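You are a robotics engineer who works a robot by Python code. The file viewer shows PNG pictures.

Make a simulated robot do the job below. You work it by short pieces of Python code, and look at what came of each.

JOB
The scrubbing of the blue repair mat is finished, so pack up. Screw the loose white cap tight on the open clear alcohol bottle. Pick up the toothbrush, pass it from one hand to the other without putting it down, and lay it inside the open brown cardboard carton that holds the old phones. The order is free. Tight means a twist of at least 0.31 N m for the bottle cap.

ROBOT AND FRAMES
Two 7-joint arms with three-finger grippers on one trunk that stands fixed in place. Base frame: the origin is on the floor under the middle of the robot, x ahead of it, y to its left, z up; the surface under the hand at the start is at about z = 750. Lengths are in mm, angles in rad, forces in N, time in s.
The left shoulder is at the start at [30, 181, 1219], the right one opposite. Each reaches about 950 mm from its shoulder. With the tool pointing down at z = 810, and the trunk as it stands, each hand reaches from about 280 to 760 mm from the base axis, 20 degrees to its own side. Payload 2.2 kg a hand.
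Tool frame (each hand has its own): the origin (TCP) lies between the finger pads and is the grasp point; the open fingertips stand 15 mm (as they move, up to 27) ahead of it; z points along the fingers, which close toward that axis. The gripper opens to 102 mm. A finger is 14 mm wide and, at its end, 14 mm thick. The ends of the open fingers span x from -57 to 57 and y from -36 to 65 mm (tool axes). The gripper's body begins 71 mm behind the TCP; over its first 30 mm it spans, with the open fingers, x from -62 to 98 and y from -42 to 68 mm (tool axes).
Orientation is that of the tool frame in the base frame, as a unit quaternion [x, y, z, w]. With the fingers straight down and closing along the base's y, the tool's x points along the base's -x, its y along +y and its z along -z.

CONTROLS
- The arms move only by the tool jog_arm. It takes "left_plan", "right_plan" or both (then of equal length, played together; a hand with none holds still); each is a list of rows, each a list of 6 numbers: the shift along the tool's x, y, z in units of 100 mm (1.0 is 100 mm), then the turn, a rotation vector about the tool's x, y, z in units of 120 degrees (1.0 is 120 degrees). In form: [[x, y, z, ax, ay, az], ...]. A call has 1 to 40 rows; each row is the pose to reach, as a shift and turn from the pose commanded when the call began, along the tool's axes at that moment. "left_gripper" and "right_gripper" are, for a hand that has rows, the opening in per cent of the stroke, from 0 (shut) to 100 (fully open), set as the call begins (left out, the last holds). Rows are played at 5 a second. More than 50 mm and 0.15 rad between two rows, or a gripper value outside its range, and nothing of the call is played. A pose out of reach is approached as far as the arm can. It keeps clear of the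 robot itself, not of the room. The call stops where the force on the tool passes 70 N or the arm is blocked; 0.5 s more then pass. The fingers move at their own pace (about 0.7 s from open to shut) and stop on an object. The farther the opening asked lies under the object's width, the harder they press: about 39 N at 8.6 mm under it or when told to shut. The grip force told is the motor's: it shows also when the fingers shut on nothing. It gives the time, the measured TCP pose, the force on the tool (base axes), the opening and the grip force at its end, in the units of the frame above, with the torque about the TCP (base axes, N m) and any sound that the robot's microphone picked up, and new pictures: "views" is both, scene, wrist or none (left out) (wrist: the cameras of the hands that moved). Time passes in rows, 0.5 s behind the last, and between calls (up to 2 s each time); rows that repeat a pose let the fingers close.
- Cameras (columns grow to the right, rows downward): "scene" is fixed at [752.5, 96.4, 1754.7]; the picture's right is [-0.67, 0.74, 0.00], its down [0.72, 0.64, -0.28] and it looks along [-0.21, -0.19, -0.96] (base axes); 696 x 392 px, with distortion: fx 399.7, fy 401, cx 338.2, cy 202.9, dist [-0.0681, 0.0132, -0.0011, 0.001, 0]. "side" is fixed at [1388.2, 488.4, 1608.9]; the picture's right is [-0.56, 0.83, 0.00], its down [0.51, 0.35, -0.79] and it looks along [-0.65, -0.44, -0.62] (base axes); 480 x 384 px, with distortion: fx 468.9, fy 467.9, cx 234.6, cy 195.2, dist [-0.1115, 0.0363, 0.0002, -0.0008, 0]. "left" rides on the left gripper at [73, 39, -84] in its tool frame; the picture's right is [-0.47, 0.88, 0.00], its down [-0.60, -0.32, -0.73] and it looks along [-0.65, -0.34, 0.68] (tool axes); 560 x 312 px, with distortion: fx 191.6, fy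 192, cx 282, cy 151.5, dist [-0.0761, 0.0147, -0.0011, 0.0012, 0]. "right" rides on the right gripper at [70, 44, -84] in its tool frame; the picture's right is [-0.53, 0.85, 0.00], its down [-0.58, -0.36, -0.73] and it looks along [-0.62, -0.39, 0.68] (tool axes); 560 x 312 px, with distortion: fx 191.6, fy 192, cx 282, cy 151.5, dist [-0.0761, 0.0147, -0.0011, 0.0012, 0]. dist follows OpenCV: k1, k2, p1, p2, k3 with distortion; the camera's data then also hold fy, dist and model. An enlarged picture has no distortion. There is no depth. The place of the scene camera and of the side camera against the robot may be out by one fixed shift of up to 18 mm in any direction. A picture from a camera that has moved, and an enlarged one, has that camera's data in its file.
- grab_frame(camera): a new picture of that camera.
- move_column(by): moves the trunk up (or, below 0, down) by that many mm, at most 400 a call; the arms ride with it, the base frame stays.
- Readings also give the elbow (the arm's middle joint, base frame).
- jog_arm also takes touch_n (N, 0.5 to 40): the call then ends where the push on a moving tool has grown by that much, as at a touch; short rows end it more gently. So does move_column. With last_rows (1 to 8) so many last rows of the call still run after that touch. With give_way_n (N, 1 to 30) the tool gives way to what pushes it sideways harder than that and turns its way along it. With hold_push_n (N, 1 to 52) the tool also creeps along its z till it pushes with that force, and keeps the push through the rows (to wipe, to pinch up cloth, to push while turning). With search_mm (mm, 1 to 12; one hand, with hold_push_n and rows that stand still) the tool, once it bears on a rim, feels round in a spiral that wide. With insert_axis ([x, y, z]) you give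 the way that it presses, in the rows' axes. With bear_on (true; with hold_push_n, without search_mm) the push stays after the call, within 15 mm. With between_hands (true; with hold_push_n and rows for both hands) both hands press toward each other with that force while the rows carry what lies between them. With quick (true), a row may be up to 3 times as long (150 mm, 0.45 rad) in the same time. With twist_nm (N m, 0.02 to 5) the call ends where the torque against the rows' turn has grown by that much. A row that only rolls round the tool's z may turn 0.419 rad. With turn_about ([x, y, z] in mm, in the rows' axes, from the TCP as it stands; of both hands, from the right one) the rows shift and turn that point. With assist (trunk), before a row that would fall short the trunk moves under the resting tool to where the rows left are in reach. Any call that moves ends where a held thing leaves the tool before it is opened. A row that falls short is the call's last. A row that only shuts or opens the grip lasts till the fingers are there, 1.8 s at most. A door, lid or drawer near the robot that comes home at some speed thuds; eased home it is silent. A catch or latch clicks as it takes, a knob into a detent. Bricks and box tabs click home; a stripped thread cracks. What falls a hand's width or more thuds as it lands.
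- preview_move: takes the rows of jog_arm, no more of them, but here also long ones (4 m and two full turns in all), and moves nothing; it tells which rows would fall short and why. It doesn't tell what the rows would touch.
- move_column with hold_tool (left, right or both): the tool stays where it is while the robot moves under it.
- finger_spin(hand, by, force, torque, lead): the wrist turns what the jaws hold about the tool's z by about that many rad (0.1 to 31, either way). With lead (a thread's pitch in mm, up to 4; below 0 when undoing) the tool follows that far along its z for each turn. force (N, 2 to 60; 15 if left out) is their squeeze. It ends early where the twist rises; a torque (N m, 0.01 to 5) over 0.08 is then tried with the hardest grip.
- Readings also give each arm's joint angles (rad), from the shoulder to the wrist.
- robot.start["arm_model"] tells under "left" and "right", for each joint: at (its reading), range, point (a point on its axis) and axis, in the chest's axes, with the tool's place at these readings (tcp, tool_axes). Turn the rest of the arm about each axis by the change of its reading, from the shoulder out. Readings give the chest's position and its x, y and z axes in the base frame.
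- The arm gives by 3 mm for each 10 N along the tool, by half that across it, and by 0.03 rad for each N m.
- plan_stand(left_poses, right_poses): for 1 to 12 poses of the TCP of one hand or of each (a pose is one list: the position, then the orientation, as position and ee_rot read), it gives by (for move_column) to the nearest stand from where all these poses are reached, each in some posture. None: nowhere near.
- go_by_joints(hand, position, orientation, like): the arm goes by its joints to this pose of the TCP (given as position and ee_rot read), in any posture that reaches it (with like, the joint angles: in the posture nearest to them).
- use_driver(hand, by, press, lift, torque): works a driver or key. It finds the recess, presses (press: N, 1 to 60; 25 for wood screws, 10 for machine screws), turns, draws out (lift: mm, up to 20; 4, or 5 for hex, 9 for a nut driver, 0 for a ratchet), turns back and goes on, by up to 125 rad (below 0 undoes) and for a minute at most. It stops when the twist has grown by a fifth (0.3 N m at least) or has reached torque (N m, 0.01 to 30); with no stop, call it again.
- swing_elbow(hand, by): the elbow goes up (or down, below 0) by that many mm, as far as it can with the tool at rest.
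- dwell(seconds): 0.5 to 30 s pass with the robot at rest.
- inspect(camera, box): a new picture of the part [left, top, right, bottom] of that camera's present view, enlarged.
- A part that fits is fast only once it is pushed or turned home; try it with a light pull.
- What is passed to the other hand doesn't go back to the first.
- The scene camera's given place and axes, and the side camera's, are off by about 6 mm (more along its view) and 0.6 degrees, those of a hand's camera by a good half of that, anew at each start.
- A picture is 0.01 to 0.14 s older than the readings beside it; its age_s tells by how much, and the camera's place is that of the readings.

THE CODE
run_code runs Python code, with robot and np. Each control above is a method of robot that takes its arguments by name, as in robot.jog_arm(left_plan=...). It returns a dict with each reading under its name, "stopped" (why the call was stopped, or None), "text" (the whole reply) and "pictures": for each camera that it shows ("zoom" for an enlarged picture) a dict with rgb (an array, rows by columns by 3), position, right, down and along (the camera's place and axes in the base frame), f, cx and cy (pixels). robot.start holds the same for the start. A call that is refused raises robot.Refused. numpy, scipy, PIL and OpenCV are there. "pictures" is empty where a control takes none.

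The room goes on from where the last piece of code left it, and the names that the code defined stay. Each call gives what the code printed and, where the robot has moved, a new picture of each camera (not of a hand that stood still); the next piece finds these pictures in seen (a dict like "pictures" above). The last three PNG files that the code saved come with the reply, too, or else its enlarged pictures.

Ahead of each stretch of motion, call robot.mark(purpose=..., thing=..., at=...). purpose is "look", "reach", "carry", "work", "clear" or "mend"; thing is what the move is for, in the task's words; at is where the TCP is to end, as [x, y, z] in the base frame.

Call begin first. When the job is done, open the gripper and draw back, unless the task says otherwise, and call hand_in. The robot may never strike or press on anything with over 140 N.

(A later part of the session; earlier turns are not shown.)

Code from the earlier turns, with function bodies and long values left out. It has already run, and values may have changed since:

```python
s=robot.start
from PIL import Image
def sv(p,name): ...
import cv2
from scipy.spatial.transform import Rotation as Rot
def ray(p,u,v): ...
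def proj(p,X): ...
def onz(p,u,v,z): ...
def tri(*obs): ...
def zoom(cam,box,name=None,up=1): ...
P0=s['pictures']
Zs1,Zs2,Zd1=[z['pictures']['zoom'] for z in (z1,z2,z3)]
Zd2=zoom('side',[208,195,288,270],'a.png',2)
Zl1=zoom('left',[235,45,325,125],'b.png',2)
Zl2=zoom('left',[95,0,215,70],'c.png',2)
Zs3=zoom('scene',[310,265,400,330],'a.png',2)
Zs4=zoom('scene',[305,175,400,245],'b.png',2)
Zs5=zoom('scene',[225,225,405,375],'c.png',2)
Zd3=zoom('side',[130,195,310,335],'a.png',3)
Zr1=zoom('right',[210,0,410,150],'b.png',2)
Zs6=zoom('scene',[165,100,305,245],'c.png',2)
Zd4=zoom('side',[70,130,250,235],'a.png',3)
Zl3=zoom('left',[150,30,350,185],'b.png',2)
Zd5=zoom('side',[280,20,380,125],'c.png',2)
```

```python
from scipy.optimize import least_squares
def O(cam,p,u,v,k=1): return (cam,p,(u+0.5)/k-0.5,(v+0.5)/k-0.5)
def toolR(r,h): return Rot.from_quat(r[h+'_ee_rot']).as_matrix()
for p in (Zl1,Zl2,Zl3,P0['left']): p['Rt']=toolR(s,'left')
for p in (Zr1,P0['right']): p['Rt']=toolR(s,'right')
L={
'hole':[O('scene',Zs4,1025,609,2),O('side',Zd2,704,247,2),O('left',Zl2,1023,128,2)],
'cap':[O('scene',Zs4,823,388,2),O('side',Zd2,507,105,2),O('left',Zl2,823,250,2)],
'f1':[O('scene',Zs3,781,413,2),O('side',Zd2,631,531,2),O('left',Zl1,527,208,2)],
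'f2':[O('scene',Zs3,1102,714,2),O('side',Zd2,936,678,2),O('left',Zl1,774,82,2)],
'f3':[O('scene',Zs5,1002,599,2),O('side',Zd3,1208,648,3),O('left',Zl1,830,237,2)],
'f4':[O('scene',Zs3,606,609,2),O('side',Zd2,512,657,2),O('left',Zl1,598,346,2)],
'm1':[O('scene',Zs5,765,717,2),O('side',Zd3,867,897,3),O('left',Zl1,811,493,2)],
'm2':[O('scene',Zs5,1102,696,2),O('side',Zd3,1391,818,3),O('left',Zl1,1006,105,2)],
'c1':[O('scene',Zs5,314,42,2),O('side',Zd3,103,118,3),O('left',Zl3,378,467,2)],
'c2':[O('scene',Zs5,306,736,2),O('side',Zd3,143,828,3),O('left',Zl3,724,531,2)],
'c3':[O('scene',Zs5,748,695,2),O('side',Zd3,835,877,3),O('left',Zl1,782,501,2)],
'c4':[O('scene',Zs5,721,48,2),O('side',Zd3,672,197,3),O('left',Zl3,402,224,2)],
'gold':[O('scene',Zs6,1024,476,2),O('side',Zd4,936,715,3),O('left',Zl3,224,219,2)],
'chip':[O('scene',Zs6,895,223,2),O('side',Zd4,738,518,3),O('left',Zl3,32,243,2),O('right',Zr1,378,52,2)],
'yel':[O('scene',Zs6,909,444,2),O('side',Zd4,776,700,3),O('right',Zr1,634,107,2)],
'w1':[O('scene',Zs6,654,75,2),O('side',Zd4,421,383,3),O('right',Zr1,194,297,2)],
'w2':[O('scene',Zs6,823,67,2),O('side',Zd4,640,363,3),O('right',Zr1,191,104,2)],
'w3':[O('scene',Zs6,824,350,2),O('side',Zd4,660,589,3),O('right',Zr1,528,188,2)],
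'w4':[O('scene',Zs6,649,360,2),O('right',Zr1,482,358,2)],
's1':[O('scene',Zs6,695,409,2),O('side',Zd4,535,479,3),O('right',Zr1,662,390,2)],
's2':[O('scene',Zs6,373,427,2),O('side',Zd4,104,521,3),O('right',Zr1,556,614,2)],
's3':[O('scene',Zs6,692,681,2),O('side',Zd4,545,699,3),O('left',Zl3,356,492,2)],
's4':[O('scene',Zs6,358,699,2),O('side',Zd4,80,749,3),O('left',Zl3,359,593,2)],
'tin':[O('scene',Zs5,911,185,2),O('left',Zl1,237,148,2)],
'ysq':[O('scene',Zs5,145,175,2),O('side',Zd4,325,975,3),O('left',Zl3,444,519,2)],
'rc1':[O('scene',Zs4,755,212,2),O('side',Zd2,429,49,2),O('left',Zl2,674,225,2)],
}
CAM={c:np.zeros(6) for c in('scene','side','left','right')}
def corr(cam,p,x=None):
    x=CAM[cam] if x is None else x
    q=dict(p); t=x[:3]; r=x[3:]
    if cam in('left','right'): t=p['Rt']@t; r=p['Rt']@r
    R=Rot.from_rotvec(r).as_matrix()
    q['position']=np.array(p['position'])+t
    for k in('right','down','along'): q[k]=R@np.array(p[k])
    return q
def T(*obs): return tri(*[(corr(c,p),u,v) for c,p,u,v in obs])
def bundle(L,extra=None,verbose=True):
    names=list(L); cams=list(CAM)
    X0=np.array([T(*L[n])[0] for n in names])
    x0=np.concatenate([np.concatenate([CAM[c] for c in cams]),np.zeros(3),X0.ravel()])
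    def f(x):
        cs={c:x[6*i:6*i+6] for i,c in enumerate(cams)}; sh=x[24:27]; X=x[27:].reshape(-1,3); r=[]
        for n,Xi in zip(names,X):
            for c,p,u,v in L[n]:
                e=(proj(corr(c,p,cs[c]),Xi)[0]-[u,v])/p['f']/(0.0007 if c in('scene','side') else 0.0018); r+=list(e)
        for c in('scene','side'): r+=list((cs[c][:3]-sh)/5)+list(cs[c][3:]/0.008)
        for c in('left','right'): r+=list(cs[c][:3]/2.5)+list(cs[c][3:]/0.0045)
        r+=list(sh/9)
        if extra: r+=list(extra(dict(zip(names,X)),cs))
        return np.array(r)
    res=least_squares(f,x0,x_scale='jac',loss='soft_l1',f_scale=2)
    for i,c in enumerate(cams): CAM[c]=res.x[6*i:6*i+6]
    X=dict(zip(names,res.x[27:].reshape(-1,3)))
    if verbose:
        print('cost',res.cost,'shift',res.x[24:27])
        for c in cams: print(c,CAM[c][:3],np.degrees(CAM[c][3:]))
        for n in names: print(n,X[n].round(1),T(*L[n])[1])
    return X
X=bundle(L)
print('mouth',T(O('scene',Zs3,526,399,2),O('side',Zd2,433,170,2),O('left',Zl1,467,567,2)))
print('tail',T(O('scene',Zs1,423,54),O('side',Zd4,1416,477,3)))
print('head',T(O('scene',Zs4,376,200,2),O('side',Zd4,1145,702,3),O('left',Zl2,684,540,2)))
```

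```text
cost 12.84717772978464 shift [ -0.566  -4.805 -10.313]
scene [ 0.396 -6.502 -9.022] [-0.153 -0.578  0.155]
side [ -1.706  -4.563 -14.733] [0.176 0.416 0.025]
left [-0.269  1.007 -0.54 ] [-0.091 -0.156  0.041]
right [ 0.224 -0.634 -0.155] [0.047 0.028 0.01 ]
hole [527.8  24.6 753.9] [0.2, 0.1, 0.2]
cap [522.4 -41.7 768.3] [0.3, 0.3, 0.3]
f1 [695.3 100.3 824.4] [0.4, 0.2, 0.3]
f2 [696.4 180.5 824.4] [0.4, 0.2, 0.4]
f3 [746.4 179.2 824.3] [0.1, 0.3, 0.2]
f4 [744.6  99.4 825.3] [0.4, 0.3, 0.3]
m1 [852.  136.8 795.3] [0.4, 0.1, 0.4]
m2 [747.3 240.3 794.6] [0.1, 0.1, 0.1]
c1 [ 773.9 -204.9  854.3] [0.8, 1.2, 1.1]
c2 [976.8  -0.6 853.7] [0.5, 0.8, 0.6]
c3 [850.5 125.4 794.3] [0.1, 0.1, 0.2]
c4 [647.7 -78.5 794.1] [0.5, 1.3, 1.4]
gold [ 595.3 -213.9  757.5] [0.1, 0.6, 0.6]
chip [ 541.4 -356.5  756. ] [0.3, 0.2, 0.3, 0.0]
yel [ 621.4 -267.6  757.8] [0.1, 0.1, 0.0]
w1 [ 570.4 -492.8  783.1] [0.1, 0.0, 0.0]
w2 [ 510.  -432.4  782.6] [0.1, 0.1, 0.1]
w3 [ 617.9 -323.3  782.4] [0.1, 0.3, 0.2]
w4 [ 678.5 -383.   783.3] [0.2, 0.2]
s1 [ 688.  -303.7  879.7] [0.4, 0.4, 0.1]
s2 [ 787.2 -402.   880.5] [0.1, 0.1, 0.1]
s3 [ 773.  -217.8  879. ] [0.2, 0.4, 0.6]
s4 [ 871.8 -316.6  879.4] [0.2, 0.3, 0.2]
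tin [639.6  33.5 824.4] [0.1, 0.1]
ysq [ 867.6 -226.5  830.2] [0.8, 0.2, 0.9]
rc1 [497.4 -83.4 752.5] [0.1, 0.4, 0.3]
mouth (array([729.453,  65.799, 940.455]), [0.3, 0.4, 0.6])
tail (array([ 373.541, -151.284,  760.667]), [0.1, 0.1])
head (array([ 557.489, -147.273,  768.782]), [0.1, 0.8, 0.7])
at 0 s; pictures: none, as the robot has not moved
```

```python
AM=s['arm_model']
def fk(h,q,chest=None,full=False):
    m=AM[h]; R=np.eye(3); t=np.zeros(3); pts=[]
    for i in range(7):
        p=np.array(m['point'][i]); a=np.array(m['axis'][i]); a=a/np.linalg.norm(a)
        pts.append(R@p+t)
        Ri=Rot.from_rotvec(a*(q[i]-m['at'][i])).as_matrix()
        t=t+R@(p-Ri@p); R=R@Ri
    pos=R@np.array(m['tcp'])+t; Rt=R@np.array(m['tool_axes']).T
    cp=np.array(s['chest position']) if chest is None else np.array([3.3,-0.7,chest]); CR=np.array(s['chest axes']).T
    if full: return cp+CR@pos,CR@Rt,[cp+CR@p for p in pts]
    return cp+CR@pos,CR@Rt
def ik(h,pos,R,q0,chest=None):
    rg=np.array(AM[h]['range']); q0=np.clip(q0,rg[:,0]+1e-3,rg[:,1]-1e-3)
    def f(q):
        p,Rq=fk(h,q,chest); return np.concatenate([p-pos,300*Rot.from_matrix(Rq@R.T).as_rotvec(),0.3*(q-q0)])
    r=least_squares(f,q0,bounds=(rg[:,0],rg[:,1])); return r.x,np.linalg.norm(r.fun[:6])
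for h in('left','right'): print(fk(h,s[h+'_joint angles'])[0],s[h+'_position'])
Rdown=np.diag([-1.,1,-1])
def Rz(a): return Rot.from_euler('z',a,degrees=True).as_matrix()
def pose(p,R): return [float(x) for x in p]+[float(x) for x in Rot.from_matrix(R).as_quat()]
for h in('left','right'):
    print(h,ik(h,np.array([729.5-5,65.8,955]),Rdown,np.array(s[h+'_joint angles'])))
    print(robot.plan_stand(**{h+'_poses':[pose([729.5,65.8,945],Rdown),pose([729.5,65.8,985],Rdown)]})['text'])
def Zp(cam,p,u,v,k,z):
    c,p,u,v=O(cam,p,u,v,k); return onz(corr(c,p),u,v,z)
print('cap dia',np.linalg.norm(Zp('scene',Zs4,759,388,2,768.3)-Zp('scene',Zs4,887,388,2,768.3)))
print('mouth dia',np.linalg.norm(Zp('scene',Zs3,452,399,2,940)-Zp('scene',Zs3,601,399,2,940)),np.linalg.norm(Zp('side',Zd2,377,170,2,940)-Zp('side',Zd2,489,170,2,940)))
def circ(c,r,z,n=90):
    a=np.linspace(0,2*np.pi,n); return np.stack([c[0]+r*np.cos(a),c[1]+r*np.sin(a),np.full(n,z)],1)
def draw(cam,p,curves,name,k=2,col=(255,0,0)):
    im=np.array(Image.fromarray(p['rgb']).resize((p['rgb'].shape[1]*k,p['rgb'].shape[0]*k),Image.LANCZOS))
    for cv in curves:
        uv=(proj(corr(cam,p),cv)+0.5)*k-0.5
        for u,v in uv:
            if abs(u)<1e4 and abs(v)<1e4: cv2.circle(im,(int(round(u)),int(round(v))),1,col,-1)
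    Image.fromarray(im).save(name)
B=np.array([729.5,65.8])
cvs=[circ(B,13,940.5,30),circ(B,13,925,30),circ(B,27.5,895,50),circ(B,27.5,830,50),circ(B,24,795,50),circ([522.4,-41.7],15,768.3,30),circ([522.4,-41.7],15,752.5,30)]
draw('side',Zd2,cvs,'a.png',3);draw('left',Zl1,cvs,'b.png');draw('scene',Zs3,cvs,'c.png')
```

```text
[ 596.181  164.746 1180.535] [601.7, 162.4, 1177.2]
[ 566.65  -338.64  1092.965] [571.7, -338.9, 1088.2]
left (array([-0.137,  1.388, -0.067,  0.704, -0.374,  1.191,  0.29 ]), np.float64(0.001462346441524683))
by: None
right (array([-0.305,  1.733, -0.2  ,  0.31 , -0.338,  1.396,  0.378]), np.float64(10.403582953363678))
by: None
cap dia 29.03081320256773
mouth dia 24.6830653474902 23.860565356798624
at 0 s; pictures: scene, side, a.png, b.png, c.png
```

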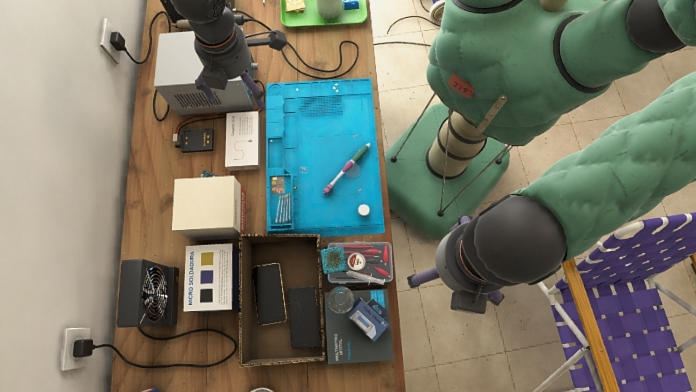

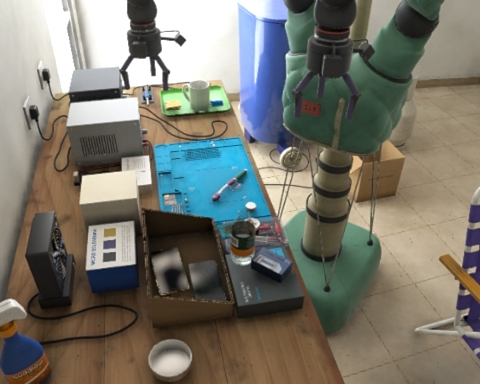

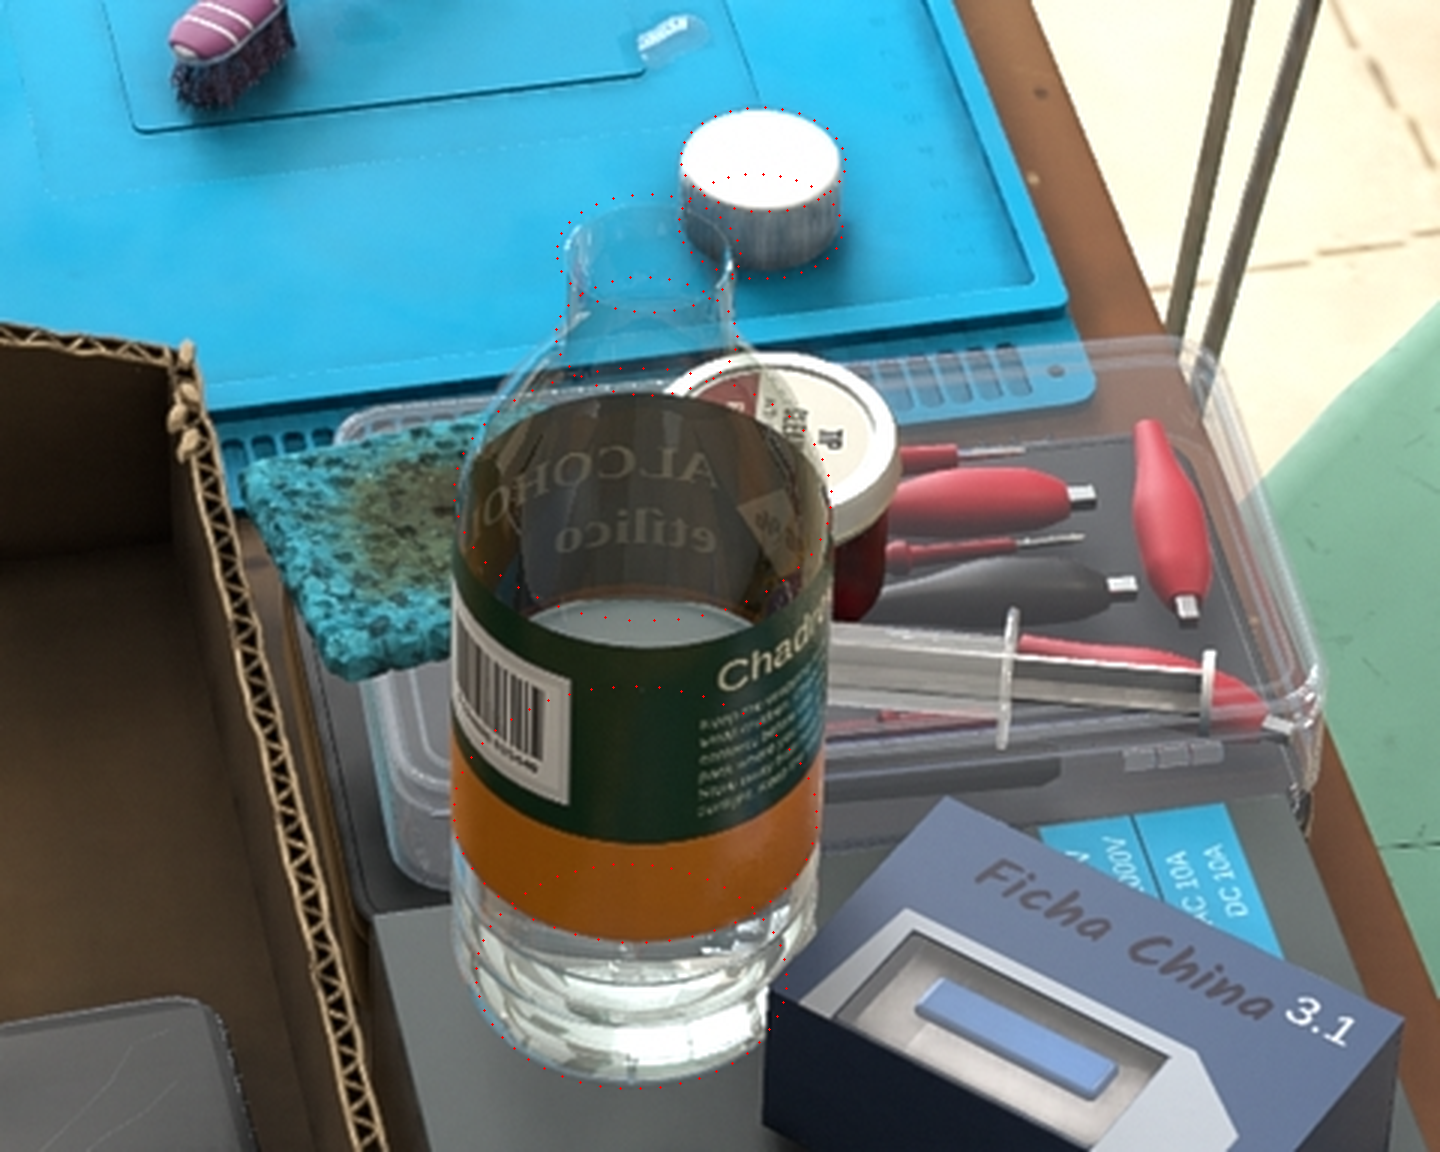

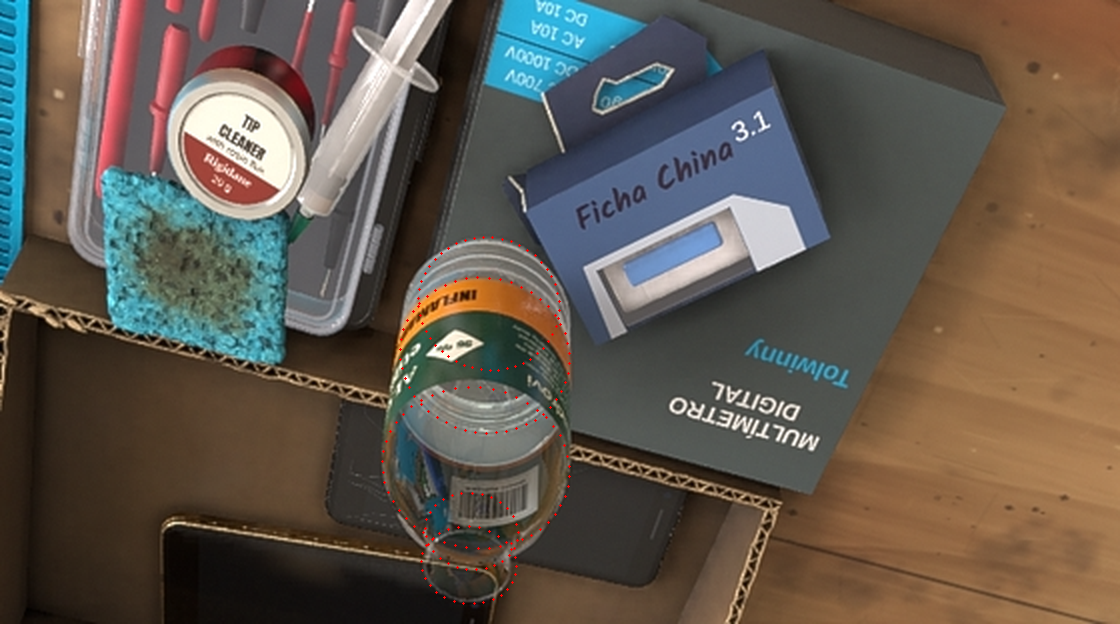

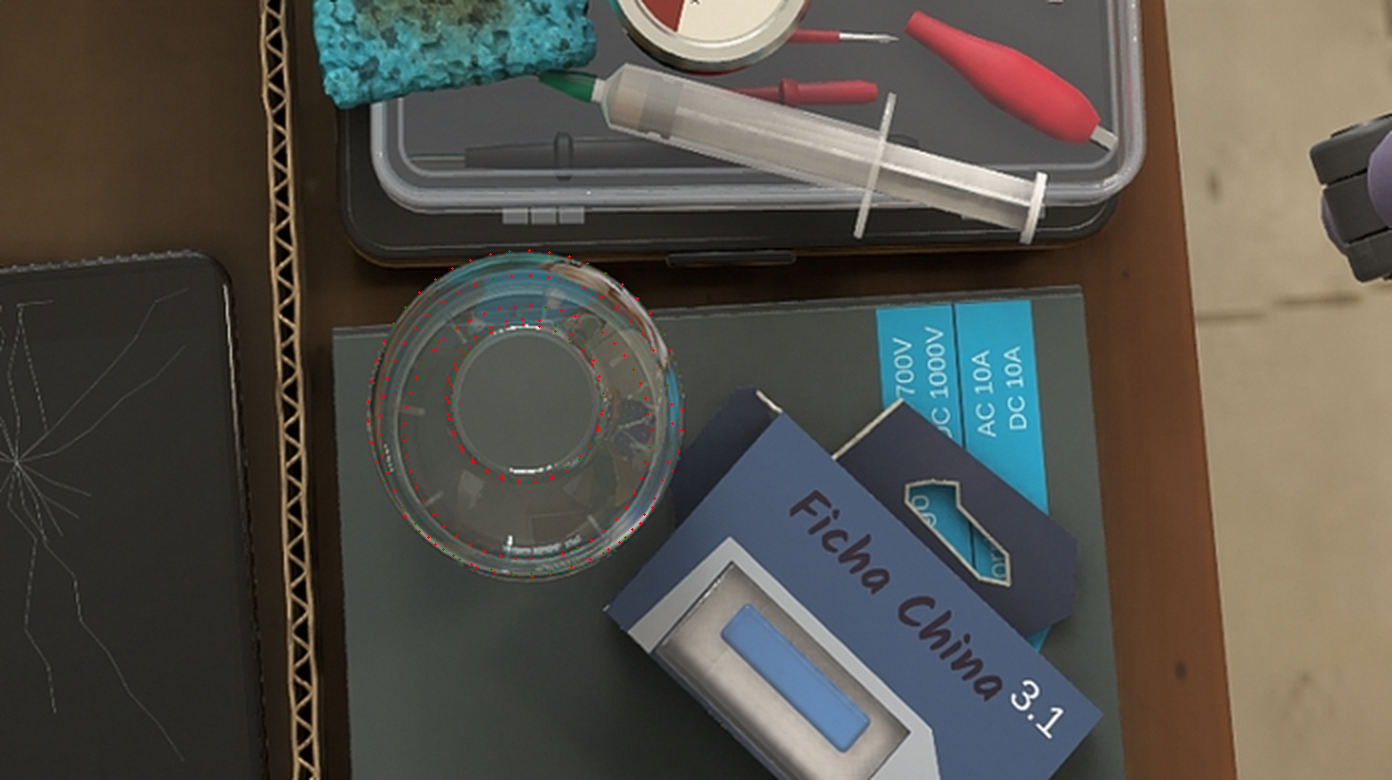

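```python
from scipy.spatial.transform import Slerp
CMD={h:(np.array(s[h+'_position']),toolR(s,h)) for h in('left','right')}
def row(h,p,R,base=None):
    p0,R0=CMD[h] if base is None else base
    return [float(x) for x in np.concatenate([R0.T@(np.array(p)-p0)/100,Rot.from_matrix(R0.T@R).as_rotvec()/np.radians(120)])]
def prev(**k):
    r=robot.preview_move(**{h+'_plan':[row(h,p,R) for p,R in v] for h,v in k.items()}); print(r['text']); return r
r=prev(left=[([729.5,65.8,985],Rdown),([729.5,65.8,945],Rdown)])
print({k:v for k,v in r.items() if k!='text'})
r=prev(left=[([522,-42,850],Rdown),([522,-42,775],Rdown),([560,0,950],Rdown),([729.5,65.8,985],Rdown),([729.5,65.8,945],Rdown)])
for x in(690,700,710,720,730):
    print(x,robot.plan_stand(left_poses=[pose([x,65.8,950],Rdown)])['text'])
for x in(740,750,760):
    r=prev(left=[([x,65.8,955],Rdown)])
```

```text
every row is in reach
{'stopped': None, 'every row is in reach': '', 'pictures': {}}
every row is in reach
690 by: 0.0
700 by: 0.0
710 by: None
720 by: None
730 by: None
every row is in reach
left hand would fall short: row 1 (row 1: the arm is stretched; short by 5.0 mm and 0.0 rad; the last pose is in reach with the trunk moved by -50.0 mm; with assist the robot looks for a place from which the rows are in reach)
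left hand would fall short: row 1 (row 1: the arm is stretched; short by 20.0 mm and 0.0 rad; no clear posture reaches the last pose from here; it does with the tool turned by [0.0, -0.524, 0.0] rad about the base axes; with assist the robot looks for a place from which the rows are in reach)
at 0 s; pictures: scene, side
```

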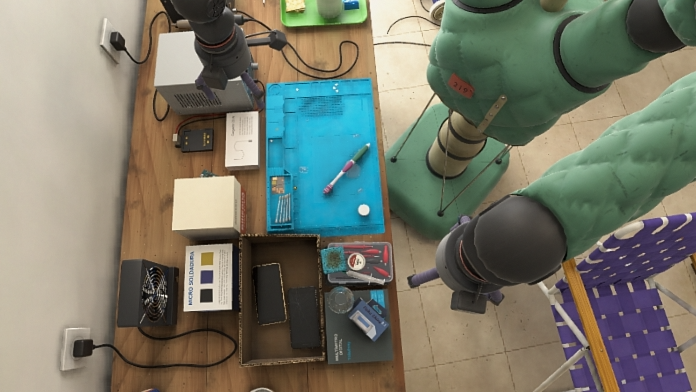

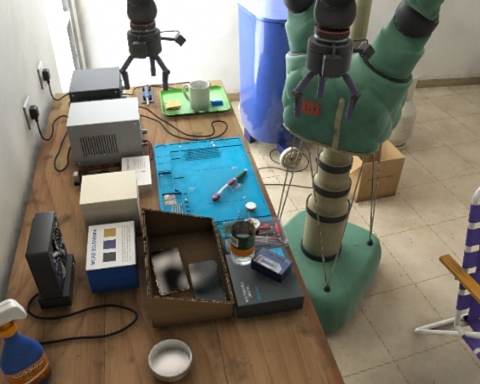

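```python
print('sponge',T(O('scene',Zs5,727,124,2),O('left',Zl1,110,322,2),O('side',Zd2,166,305,2)))
print('sponge',T(O('scene',Zs5,748,250,2),O('left',Zl1,283,362,2),O('side',Zd2,222,440,2)))
print('sponge',T(O('scene',Zs5,840,108,2),O('left',Zl1,106,174,2)))
print('sponge',T(O('scene',Zs5,861,228,2),O('left',Zl1,289,218,2)))
print('syr end',T(O('scene',Zs3,1034,207,2),O('side',Zd2,806,458,2)))
print('syr flange',T(O('scene',Zs3,875,165,2),O('side',Zd2,673,452,2),O('left',Zl1,395,58,2)))
print('flap',T(O('scene',Zs3,757,389,2),O('left',Zl1,508,177,2)))
print('gold phone',T(O('scene',Zs5,514,197,2),O('left',Zl1,168,521,2),O('side',Zd3,378,434,3)))
print('black phone',T(O('scene',Zs5,566,326,2),O('left',Zl1,331,518,2),O('side',Zd3,476,562,3)))
print('crack',T(O('scene',Zs5,612,402,2),O('side',Zd3,560,640,3)))
print('floor corner',T(O('scene',Zs5,376,93,2),O('left',Zl3,415,381,2)))
C4=X['c4'][:2]; eu=X['c3'][:2]-C4; eu/=np.linalg.norm(eu); ev=np.array([eu[1],-eu[0]])
def uv(p): return np.array([(p[:2]-C4)@eu,(p[:2]-C4)@ev])
def xy(u,v): return C4+u*eu+v*ev
for n in('c1','c2','c3'): print(n,uv(X[n]))
print('gold',[uv(Zp('scene',Zs5,u,v,2,765)).round() for u,v in[(376,212),(519,191),(555,497),(408,520)]])
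print('black',[uv(Zp('scene',Zs5,u,v,2,763)).round() for u,v in[(560,320),(702,310),(727,630),(574,641)]])
print('bottle',uv(B))
# gripper model
def e(a): return np.array([np.cos(np.radians(a)),np.sin(np.radians(a)),0])
ez=np.array([0,0,1.])
def tipz(op):
    rho=op/2+7; return 27-51+np.sqrt(51**2-(rho-25)**2)
def seg(a,b,n=8): return np.linspace(a,b,n)
pl,Rl=CMD['left']; cv=[]
for a in(90,210,330):
    rho=57;tz=tipz(100)
    cv.append(seg(e(a)*rho+ez*tz,e(a)*rho+ez*(tz-50),6))
cv+= [circ([0,0],42,-71,40),circ([0,0],42,-125,40),[[73,39,-84]]]
draw('side',Zd5,[pl+np.array(c)@Rl.T for c in cv],'a.png',3)
Zd6=zoom('side',[110,10,200,100]); pr,Rr=CMD['right']
draw('side',Zd6,[pr+np.array(c)@Rr.T for c in cv],'b.png',3)
Zs7=zoom('scene',[395,200,535,325])
draw('scene',Zs7,[pl+np.array(c)@Rl.T for c in cv],'c.png',2)
```

```text
sponge (array([672.051, -49.568, 801.062]), [1.3, 0.3, 1.0])
sponge (array([709.275,  -3.693, 807.785]), [0.4, 0.7, 1.0])
sponge (array([632.205, -16.044, 802.977]), [0.2, 0.2])
sponge (array([667.984,  28.916, 810.085]), [0.4, 0.4])
syr end (array([631.594, 111.545, 803.989]), [0.1, 0.1])
syr flange (array([646.006,  82.953, 802.042]), [0.1, 0.3, 0.4])
flap (array([693.595,  93.977, 797.928]), [0.0, 0.0])
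gold phone (array([ 764.159, -109.347,  760.569]), [0.1, 0.0, 0.1])
black phone (array([791.996, -47.313, 763.602]), [0.9, 0.7, 0.4])
crack (array([801.878,  -7.488, 761.684]), [0.2, 0.2])
floor corner (array([ 772.489, -197.239,  755.53 ]), [0.9, 0.9])
c1 [ -0.513 178.612]
c2 [287.429 178.339]
c3 [287.626   0.   ]
gold [array([ 64., 170.]), array([ 58., 101.]), array([200.,  87.]), array([207., 154.])]
black [array([120.,  83.]), array([119.,  15.]), array([263.,  10.]), array([264.,  79.])]
bottle [160.043 -43.787]
at 0 s; pictures: a.png, b.png, c.png
```

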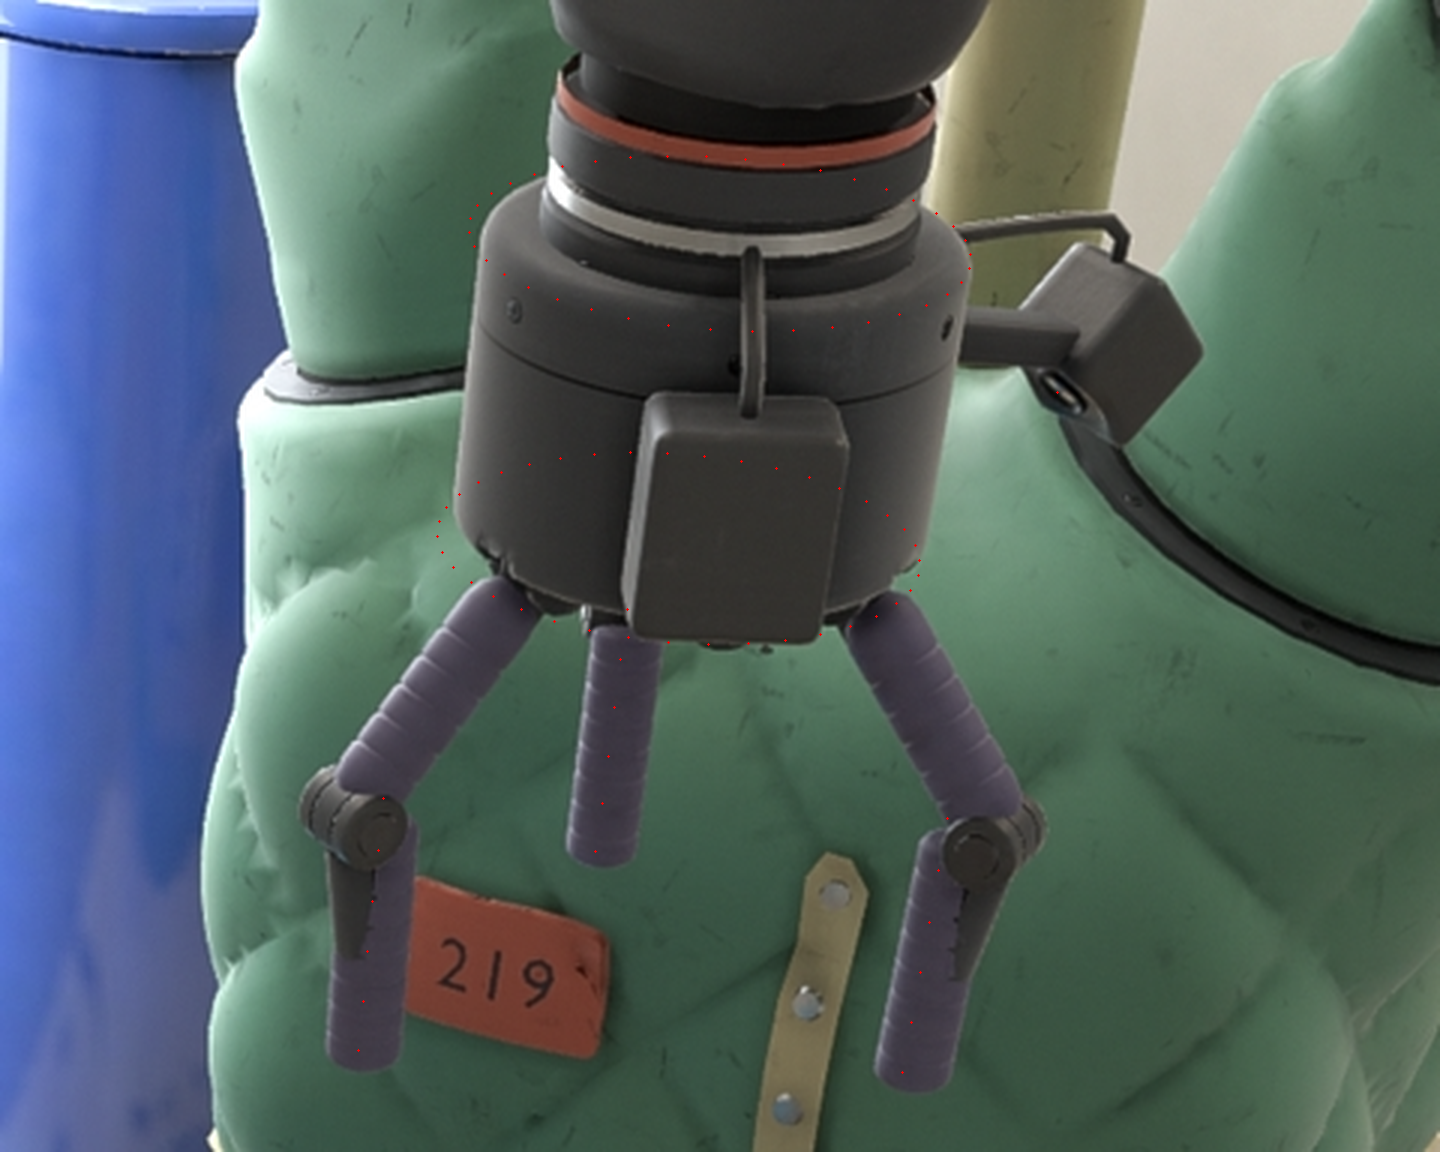

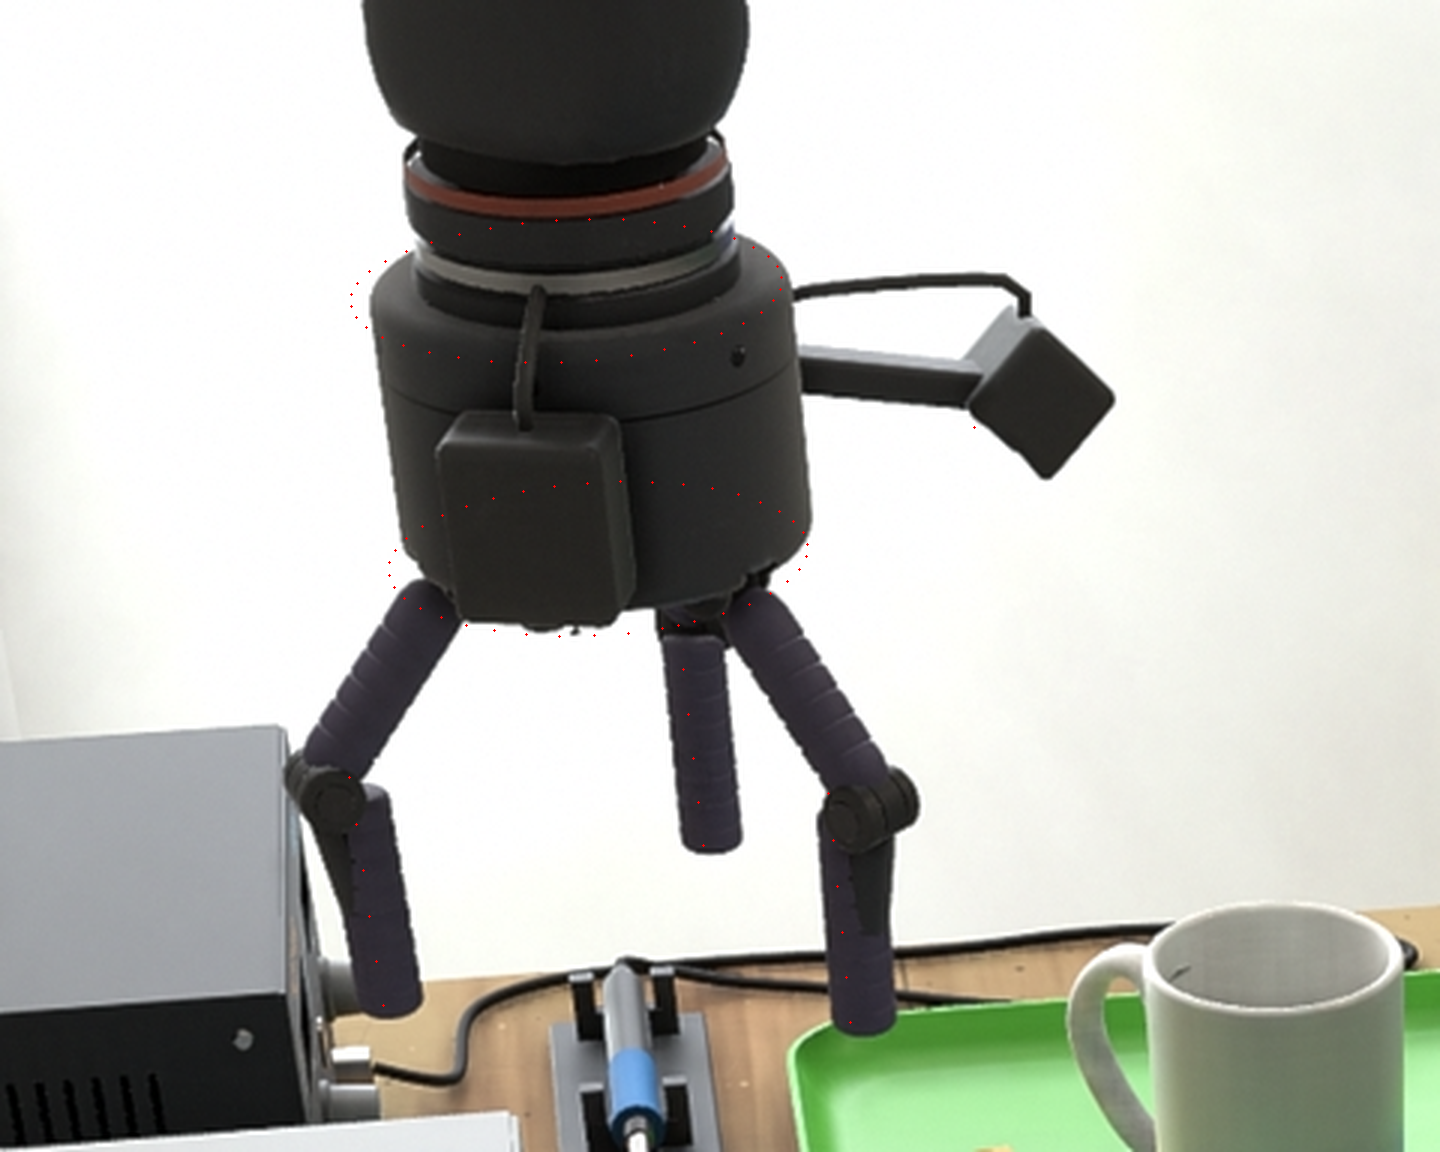

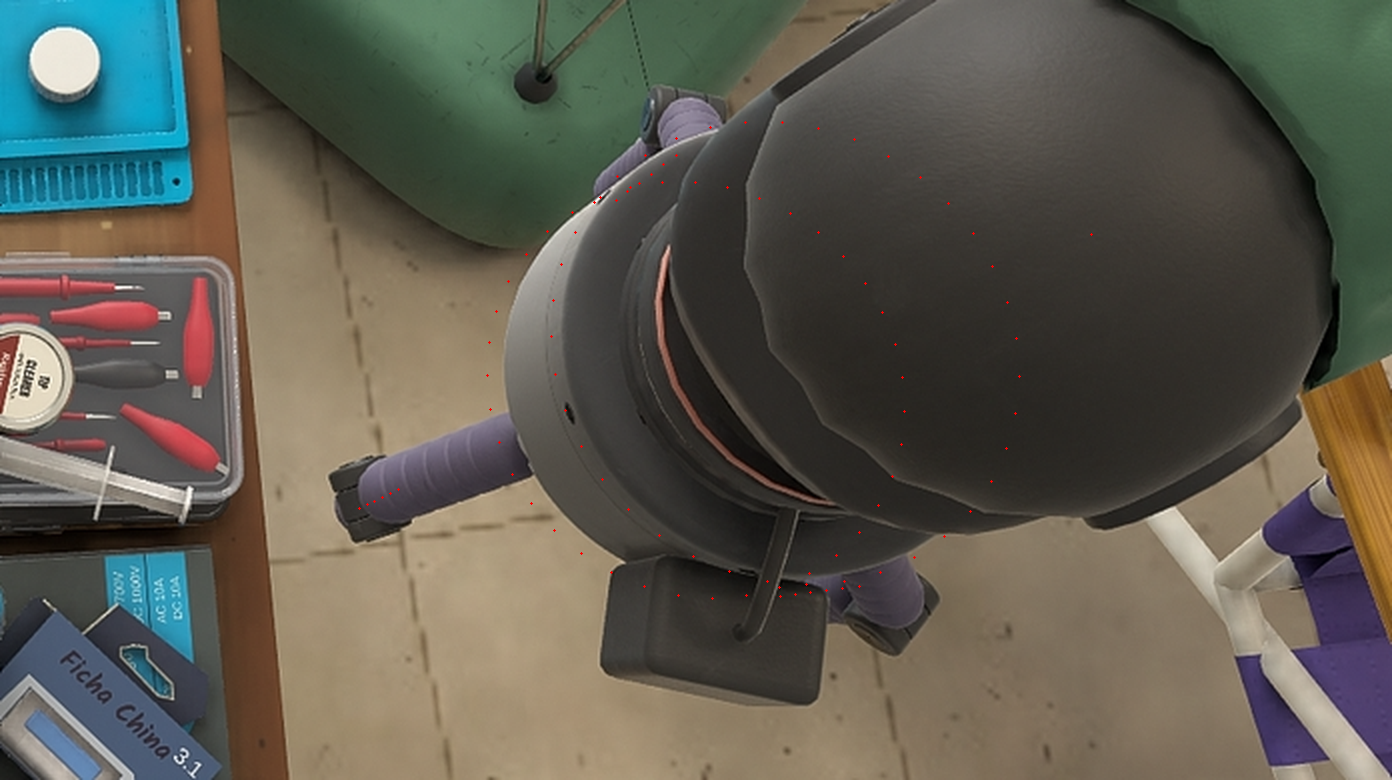

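```python
KNOWN=[]
for (p_,R_),Z_,pix in((CMD['left'],Zd5,{210:(363,1052),330:(602,848),90:(913,1071)}),(CMD['right'],Zd6,{210:(390,1004),330:(712,840),90:(862,1021)})):
    for a,(u,v) in pix.items(): KNOWN.append((p_+R_@(e(a)*57+ez*15.5),O('side',Z_,u,v,3)))
def extra(X,cs):
    r=[]
    for P,(c,p,u,v) in KNOWN: r+=list((proj(corr(c,p,cs[c]),P)[0]-[u,v])/p['f']/0.001)
    # level surfaces
    for g in(('f1','f2','f3','f4'),('w1','w2','w3','w4'),('s1','s2','s3','s4'),('m1','m2'),('c1','c2'),('c3','c4')):
        z=np.array([X[n][2] for n in g]); r+=list((z-z.mean())/0.5)
    return r
X=bundle(L,extra,verbose=False)
for c in CAM: print(c,CAM[c][:3],np.degrees(CAM[c][3:]))
for n in('cap','rc1','m1','f4'): print(n,X[n])
MO=[O('scene',Zs3,526,399,2),O('side',Zd2,433,171,2),O('left',Zl1,467,567,2)]
print('mouth',T(*MO))
from scipy.interpolate import PchipInterpolator, CubicSpline
def curve(h,wps,start=None):
    ps=[(CMD[h] if start is None else start)]+[(np.array(p,float),R) for p,R in wps]
    d=[max(np.linalg.norm(b[0]-a[0])/45,Rot.from_matrix(a[1].T@b[1]).magnitude()/0.135,1e-3) for a,b in zip(ps,ps[1:])]
    t=np.concatenate([[0],np.cumsum(d)]); tot=t[-1]; t/=tot
    P=PchipInterpolator(t,np.array([p for p,_ in ps])); S=Slerp(t,Rot.from_matrix([R for _,R in ps]))
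    return (lambda x:(P(x),S(min(max(x,0),1)).as_matrix())),tot
def ease(n):
    k=min(3,max(1,n//3)); w=np.ones(n)
    for i in range(k): w[i]=min(w[i],(i+1)/(k+1)); w[-1-i]=min(w[-1-i],(i+1)/(k+1))
    return np.cumsum(w)/w.sum()
def okstep(h,ps,mm=48,rad=0.145):
    q=[CMD[h]]+ps
    return all(np.linalg.norm(b[0]-a[0])<=mm and Rot.from_matrix(a[1].T@b[1]).magnitude()<=rad for a,b in zip(q,q[1:]))
def paths(n=1,mm=48,rad=0.145,**w):
    cs={h:curve(h,v) for h,v in w.items()}
    while True:
        out={h:[c[0](x) for x in ease(n)] for h,c in cs.items()}
        if all(okstep(h,ps,mm,rad) for h,ps in out.items()): return out
        n+=1
        assert n<80
LAST=dict(s)
def show(r,hs=('left','right')):
    print('t',r.get('time_s'),'stopped:',r['stopped'],'chest',r.get('chest position'))
    for h in hs:
        if h+'_position' in r: print(' ',h,r[h+'_position'],r[h+'_ee_rot'],'F',r[h+'_ft_force'],'T',r[h+'_wrist_torque'],'gap',r[h+'_finger_gap'],'grip',r[h+'_finger_force'],'q',r.get(h+'_joint angles'))
    for k,v in r.items():
        if not k.startswith(('left_','right_','chest','trunk')) and k not in('text','pictures','stopped','time_s'): print('  *',k,v)
def play(ps,grip=None,**kw):
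    a={h+'_plan':[row(h,p,R) for p,R in v] for h,v in ps.items()}
    for h,g in (grip or {}).items(): a[h+'_gripper']=float(g)
    r=robot.jog_arm(**a,**kw); LAST.update({k:v for k,v in r.items() if k!='pictures'})
    for h,v in ps.items():
        CMD[h]=(np.array(v[-1][0],float),v[-1][1]) if r['stopped'] is None else (np.array(r[h+'_position']),toolR(r,h))
    show(r)
    for h,v in ps.items(): print('  err',h,np.array(r[h+'_position'])-v[-1][0],Rot.from_matrix(toolR(r,h)@v[-1][1].T).as_rotvec())
    return r
def hz(cam,box,name=None,up=2):
    p=zoom(cam,box,name,up)
    if cam in('left','right'): p['Rt']=toolR(LAST,cam); p['tcp']=np.array(LAST[cam+'_position'])
    return p
CAP=X['cap'].copy(); Rcap=Rz(120)@Rdown
P1=paths(left=[([CAP[0]+8,CAP[1]+20,930],Rz(100)@Rdown),([CAP[0],CAP[1],825],Rcap)])
print(len(P1['left'])); prev(**P1)
q=np.array(s['left_joint angles'])
for p,R in P1['left']+[(np.array([CAP[0],CAP[1],781]),Rcap)]:
    q,er=ik('left',p,R,q)
print(q,er)
```

```text
scene [ 1.003 -7.224 -8.652] [-0.158 -0.591  0.189]
side [ -1.087  -5.27  -13.972] [0.227 0.405 0.08 ]
left [-0.961  0.167 -0.548] [-0.095 -0.159  0.027]
right [-0.521 -1.704  0.43 ] [0.094 0.027 0.036]
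cap [523.148 -42.777 767.883]
rc1 [498.159 -84.487 752.039]
m1 [852.779 136.019 794.984]
f4 [745.412  98.503 824.671]
mouth (array([730.311,  64.935, 940.212]), [0.3, 0.4, 0.6])
18
every row is in reach
[-0.273  1.145  0.445  1.195 -0.673  0.558  2.978] 5.469732031531363e-05
at 0 s; pictures: scene, side
```

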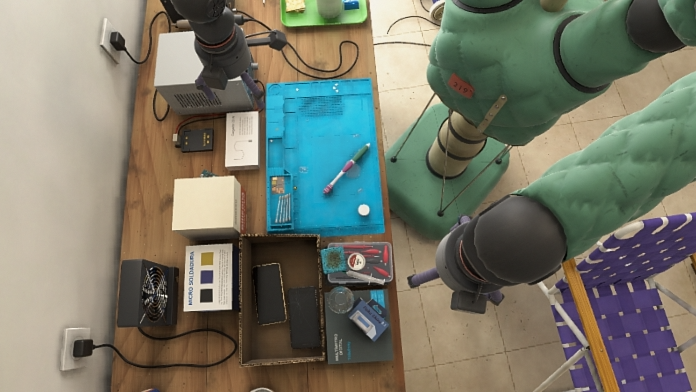

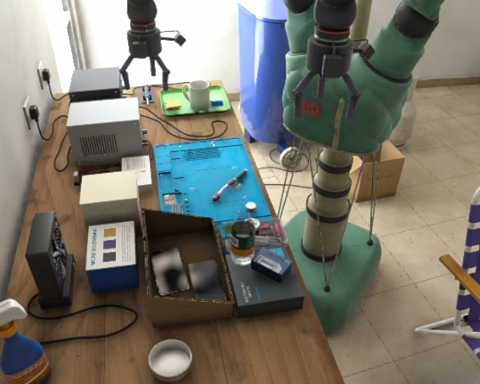

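```python
Zbs=zoom('scene',[315,138,381,202]); Zbd=zoom('side',[190,152,270,216])
Rcap=Rz(95)@Rdown
P1=paths(left=[([CAP[0]+8,CAP[1]+20,930],Rz(75)@Rdown),([CAP[0],CAP[1],822],Rcap)])
robot.mark(purpose='reach',thing='white cap',at=[523,-43,781])
r=play(P1,{'left':50},views='wrist')
pw=r['pictures']['left']; pw['Rt']=toolR(r,'left')
u,v=proj(corr('left',pw),CAP)[0]; print(u,v)
Zc1=hz('left',[int(u-60),max(0,int(v-35)),int(u+60),int(v+35)])
draw('left',Zc1,[circ(CAP,14.5,CAP[2],40),circ(CAP,14.5,752.3,40)],'a.png')
```

```text
t 4.2 stopped: None chest [5.5, -2.8, 1218.3]
  left [522.8, -41.0, 821.5] [0.735, -0.678, -0.002, 0.0] F [0.2, -0.2, -0.2] T [0.01, 0.01, 0.0] gap 48.2 grip 0.0 q [-0.298, 1.019, 0.473, 1.271, -0.639, 0.581, 2.525]
  right [571.5, -339.1, 1088.4] [0.0, 1.0, 0.002, -0.001] F [-0.3, 0.4, 0.4] T [0.0, -0.03, 0.02] gap 99.7 grip 0.1 q [0.206, 0.466, 0.208, 1.422, -0.407, 1.007, 0.005]
  * left joints allow a turn about the tool's z of [5.585, -0.524]
  err left [-0.348  1.777 -0.5  ] [ 0.003  0.003 -0.007]
278.7914226709626 95.49585494382879
at 4 s; pictures: scene, left, side, a.png
```

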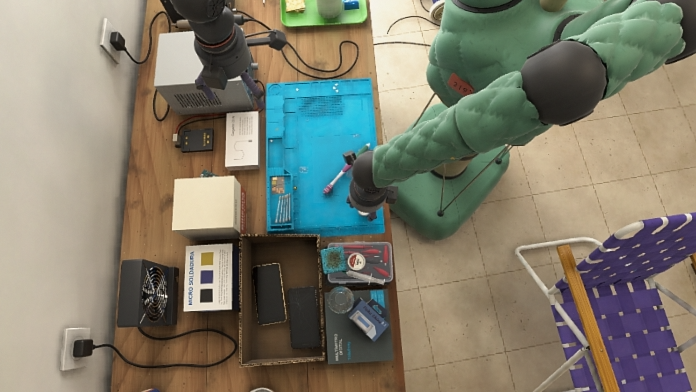

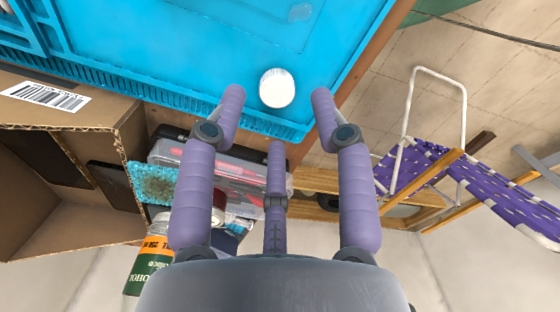

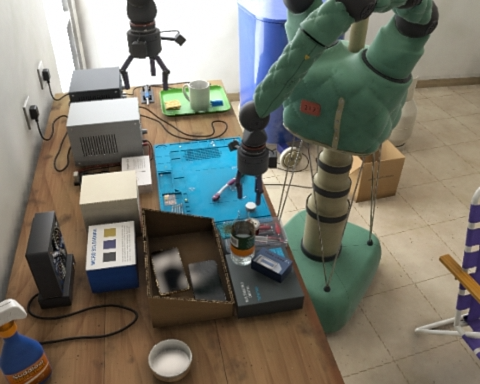

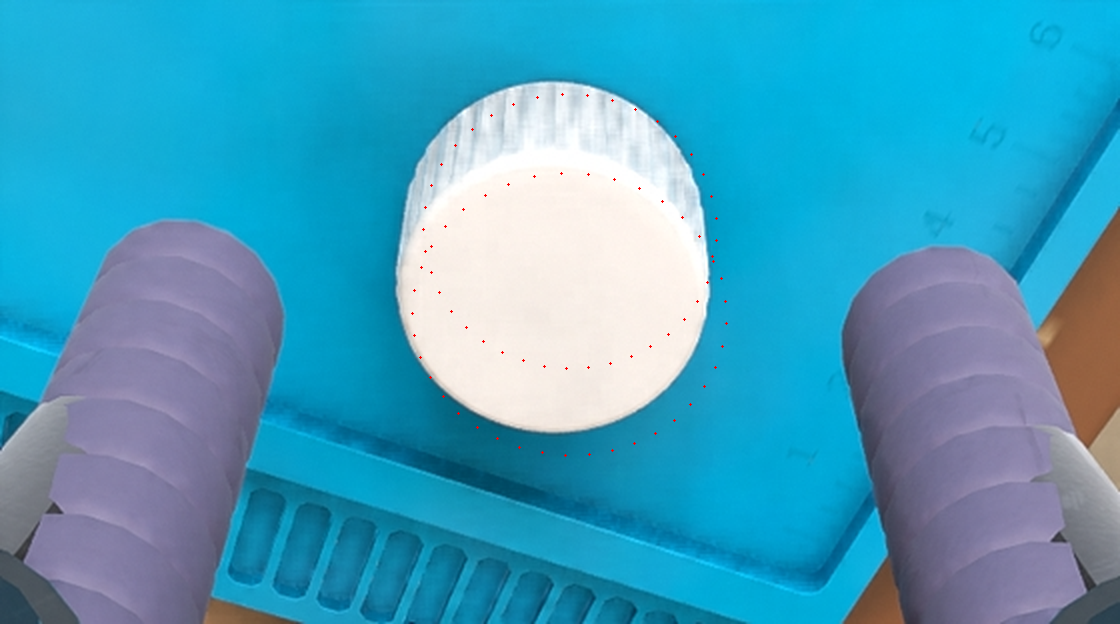

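```python
Zc2=hz('left',[225,0,405,150],'a.png')
Zc3=hz('left',[60,80,240,220],'b.png')
Zd7=zoom('side',[215,160,290,220]); pl=np.array(LAST['left_position']);Rl=toolR(LAST,'left')
cv=[seg(e(a)*31.1+ez*tipz(48.2),e(a)*31.1+ez*(tipz(48.2)-50),6) for a in(90,210,330)]+[circ(e(a)*31.1,7,tipz(48.2),14) for a in(90,210,330)]
draw('side',Zd7,[pl+np.array(c)@Rl.T for c in cv],'c.png',3)
print(Zc1['position'],Zc2['position'],pw['position'])
```

```text
[ 489.9 -118.3  904.9] [ 489.9 -118.3  904.9] [ 489.9 -118.3  904.9]
at 4 s; pictures: a.png, b.png, c.png
```

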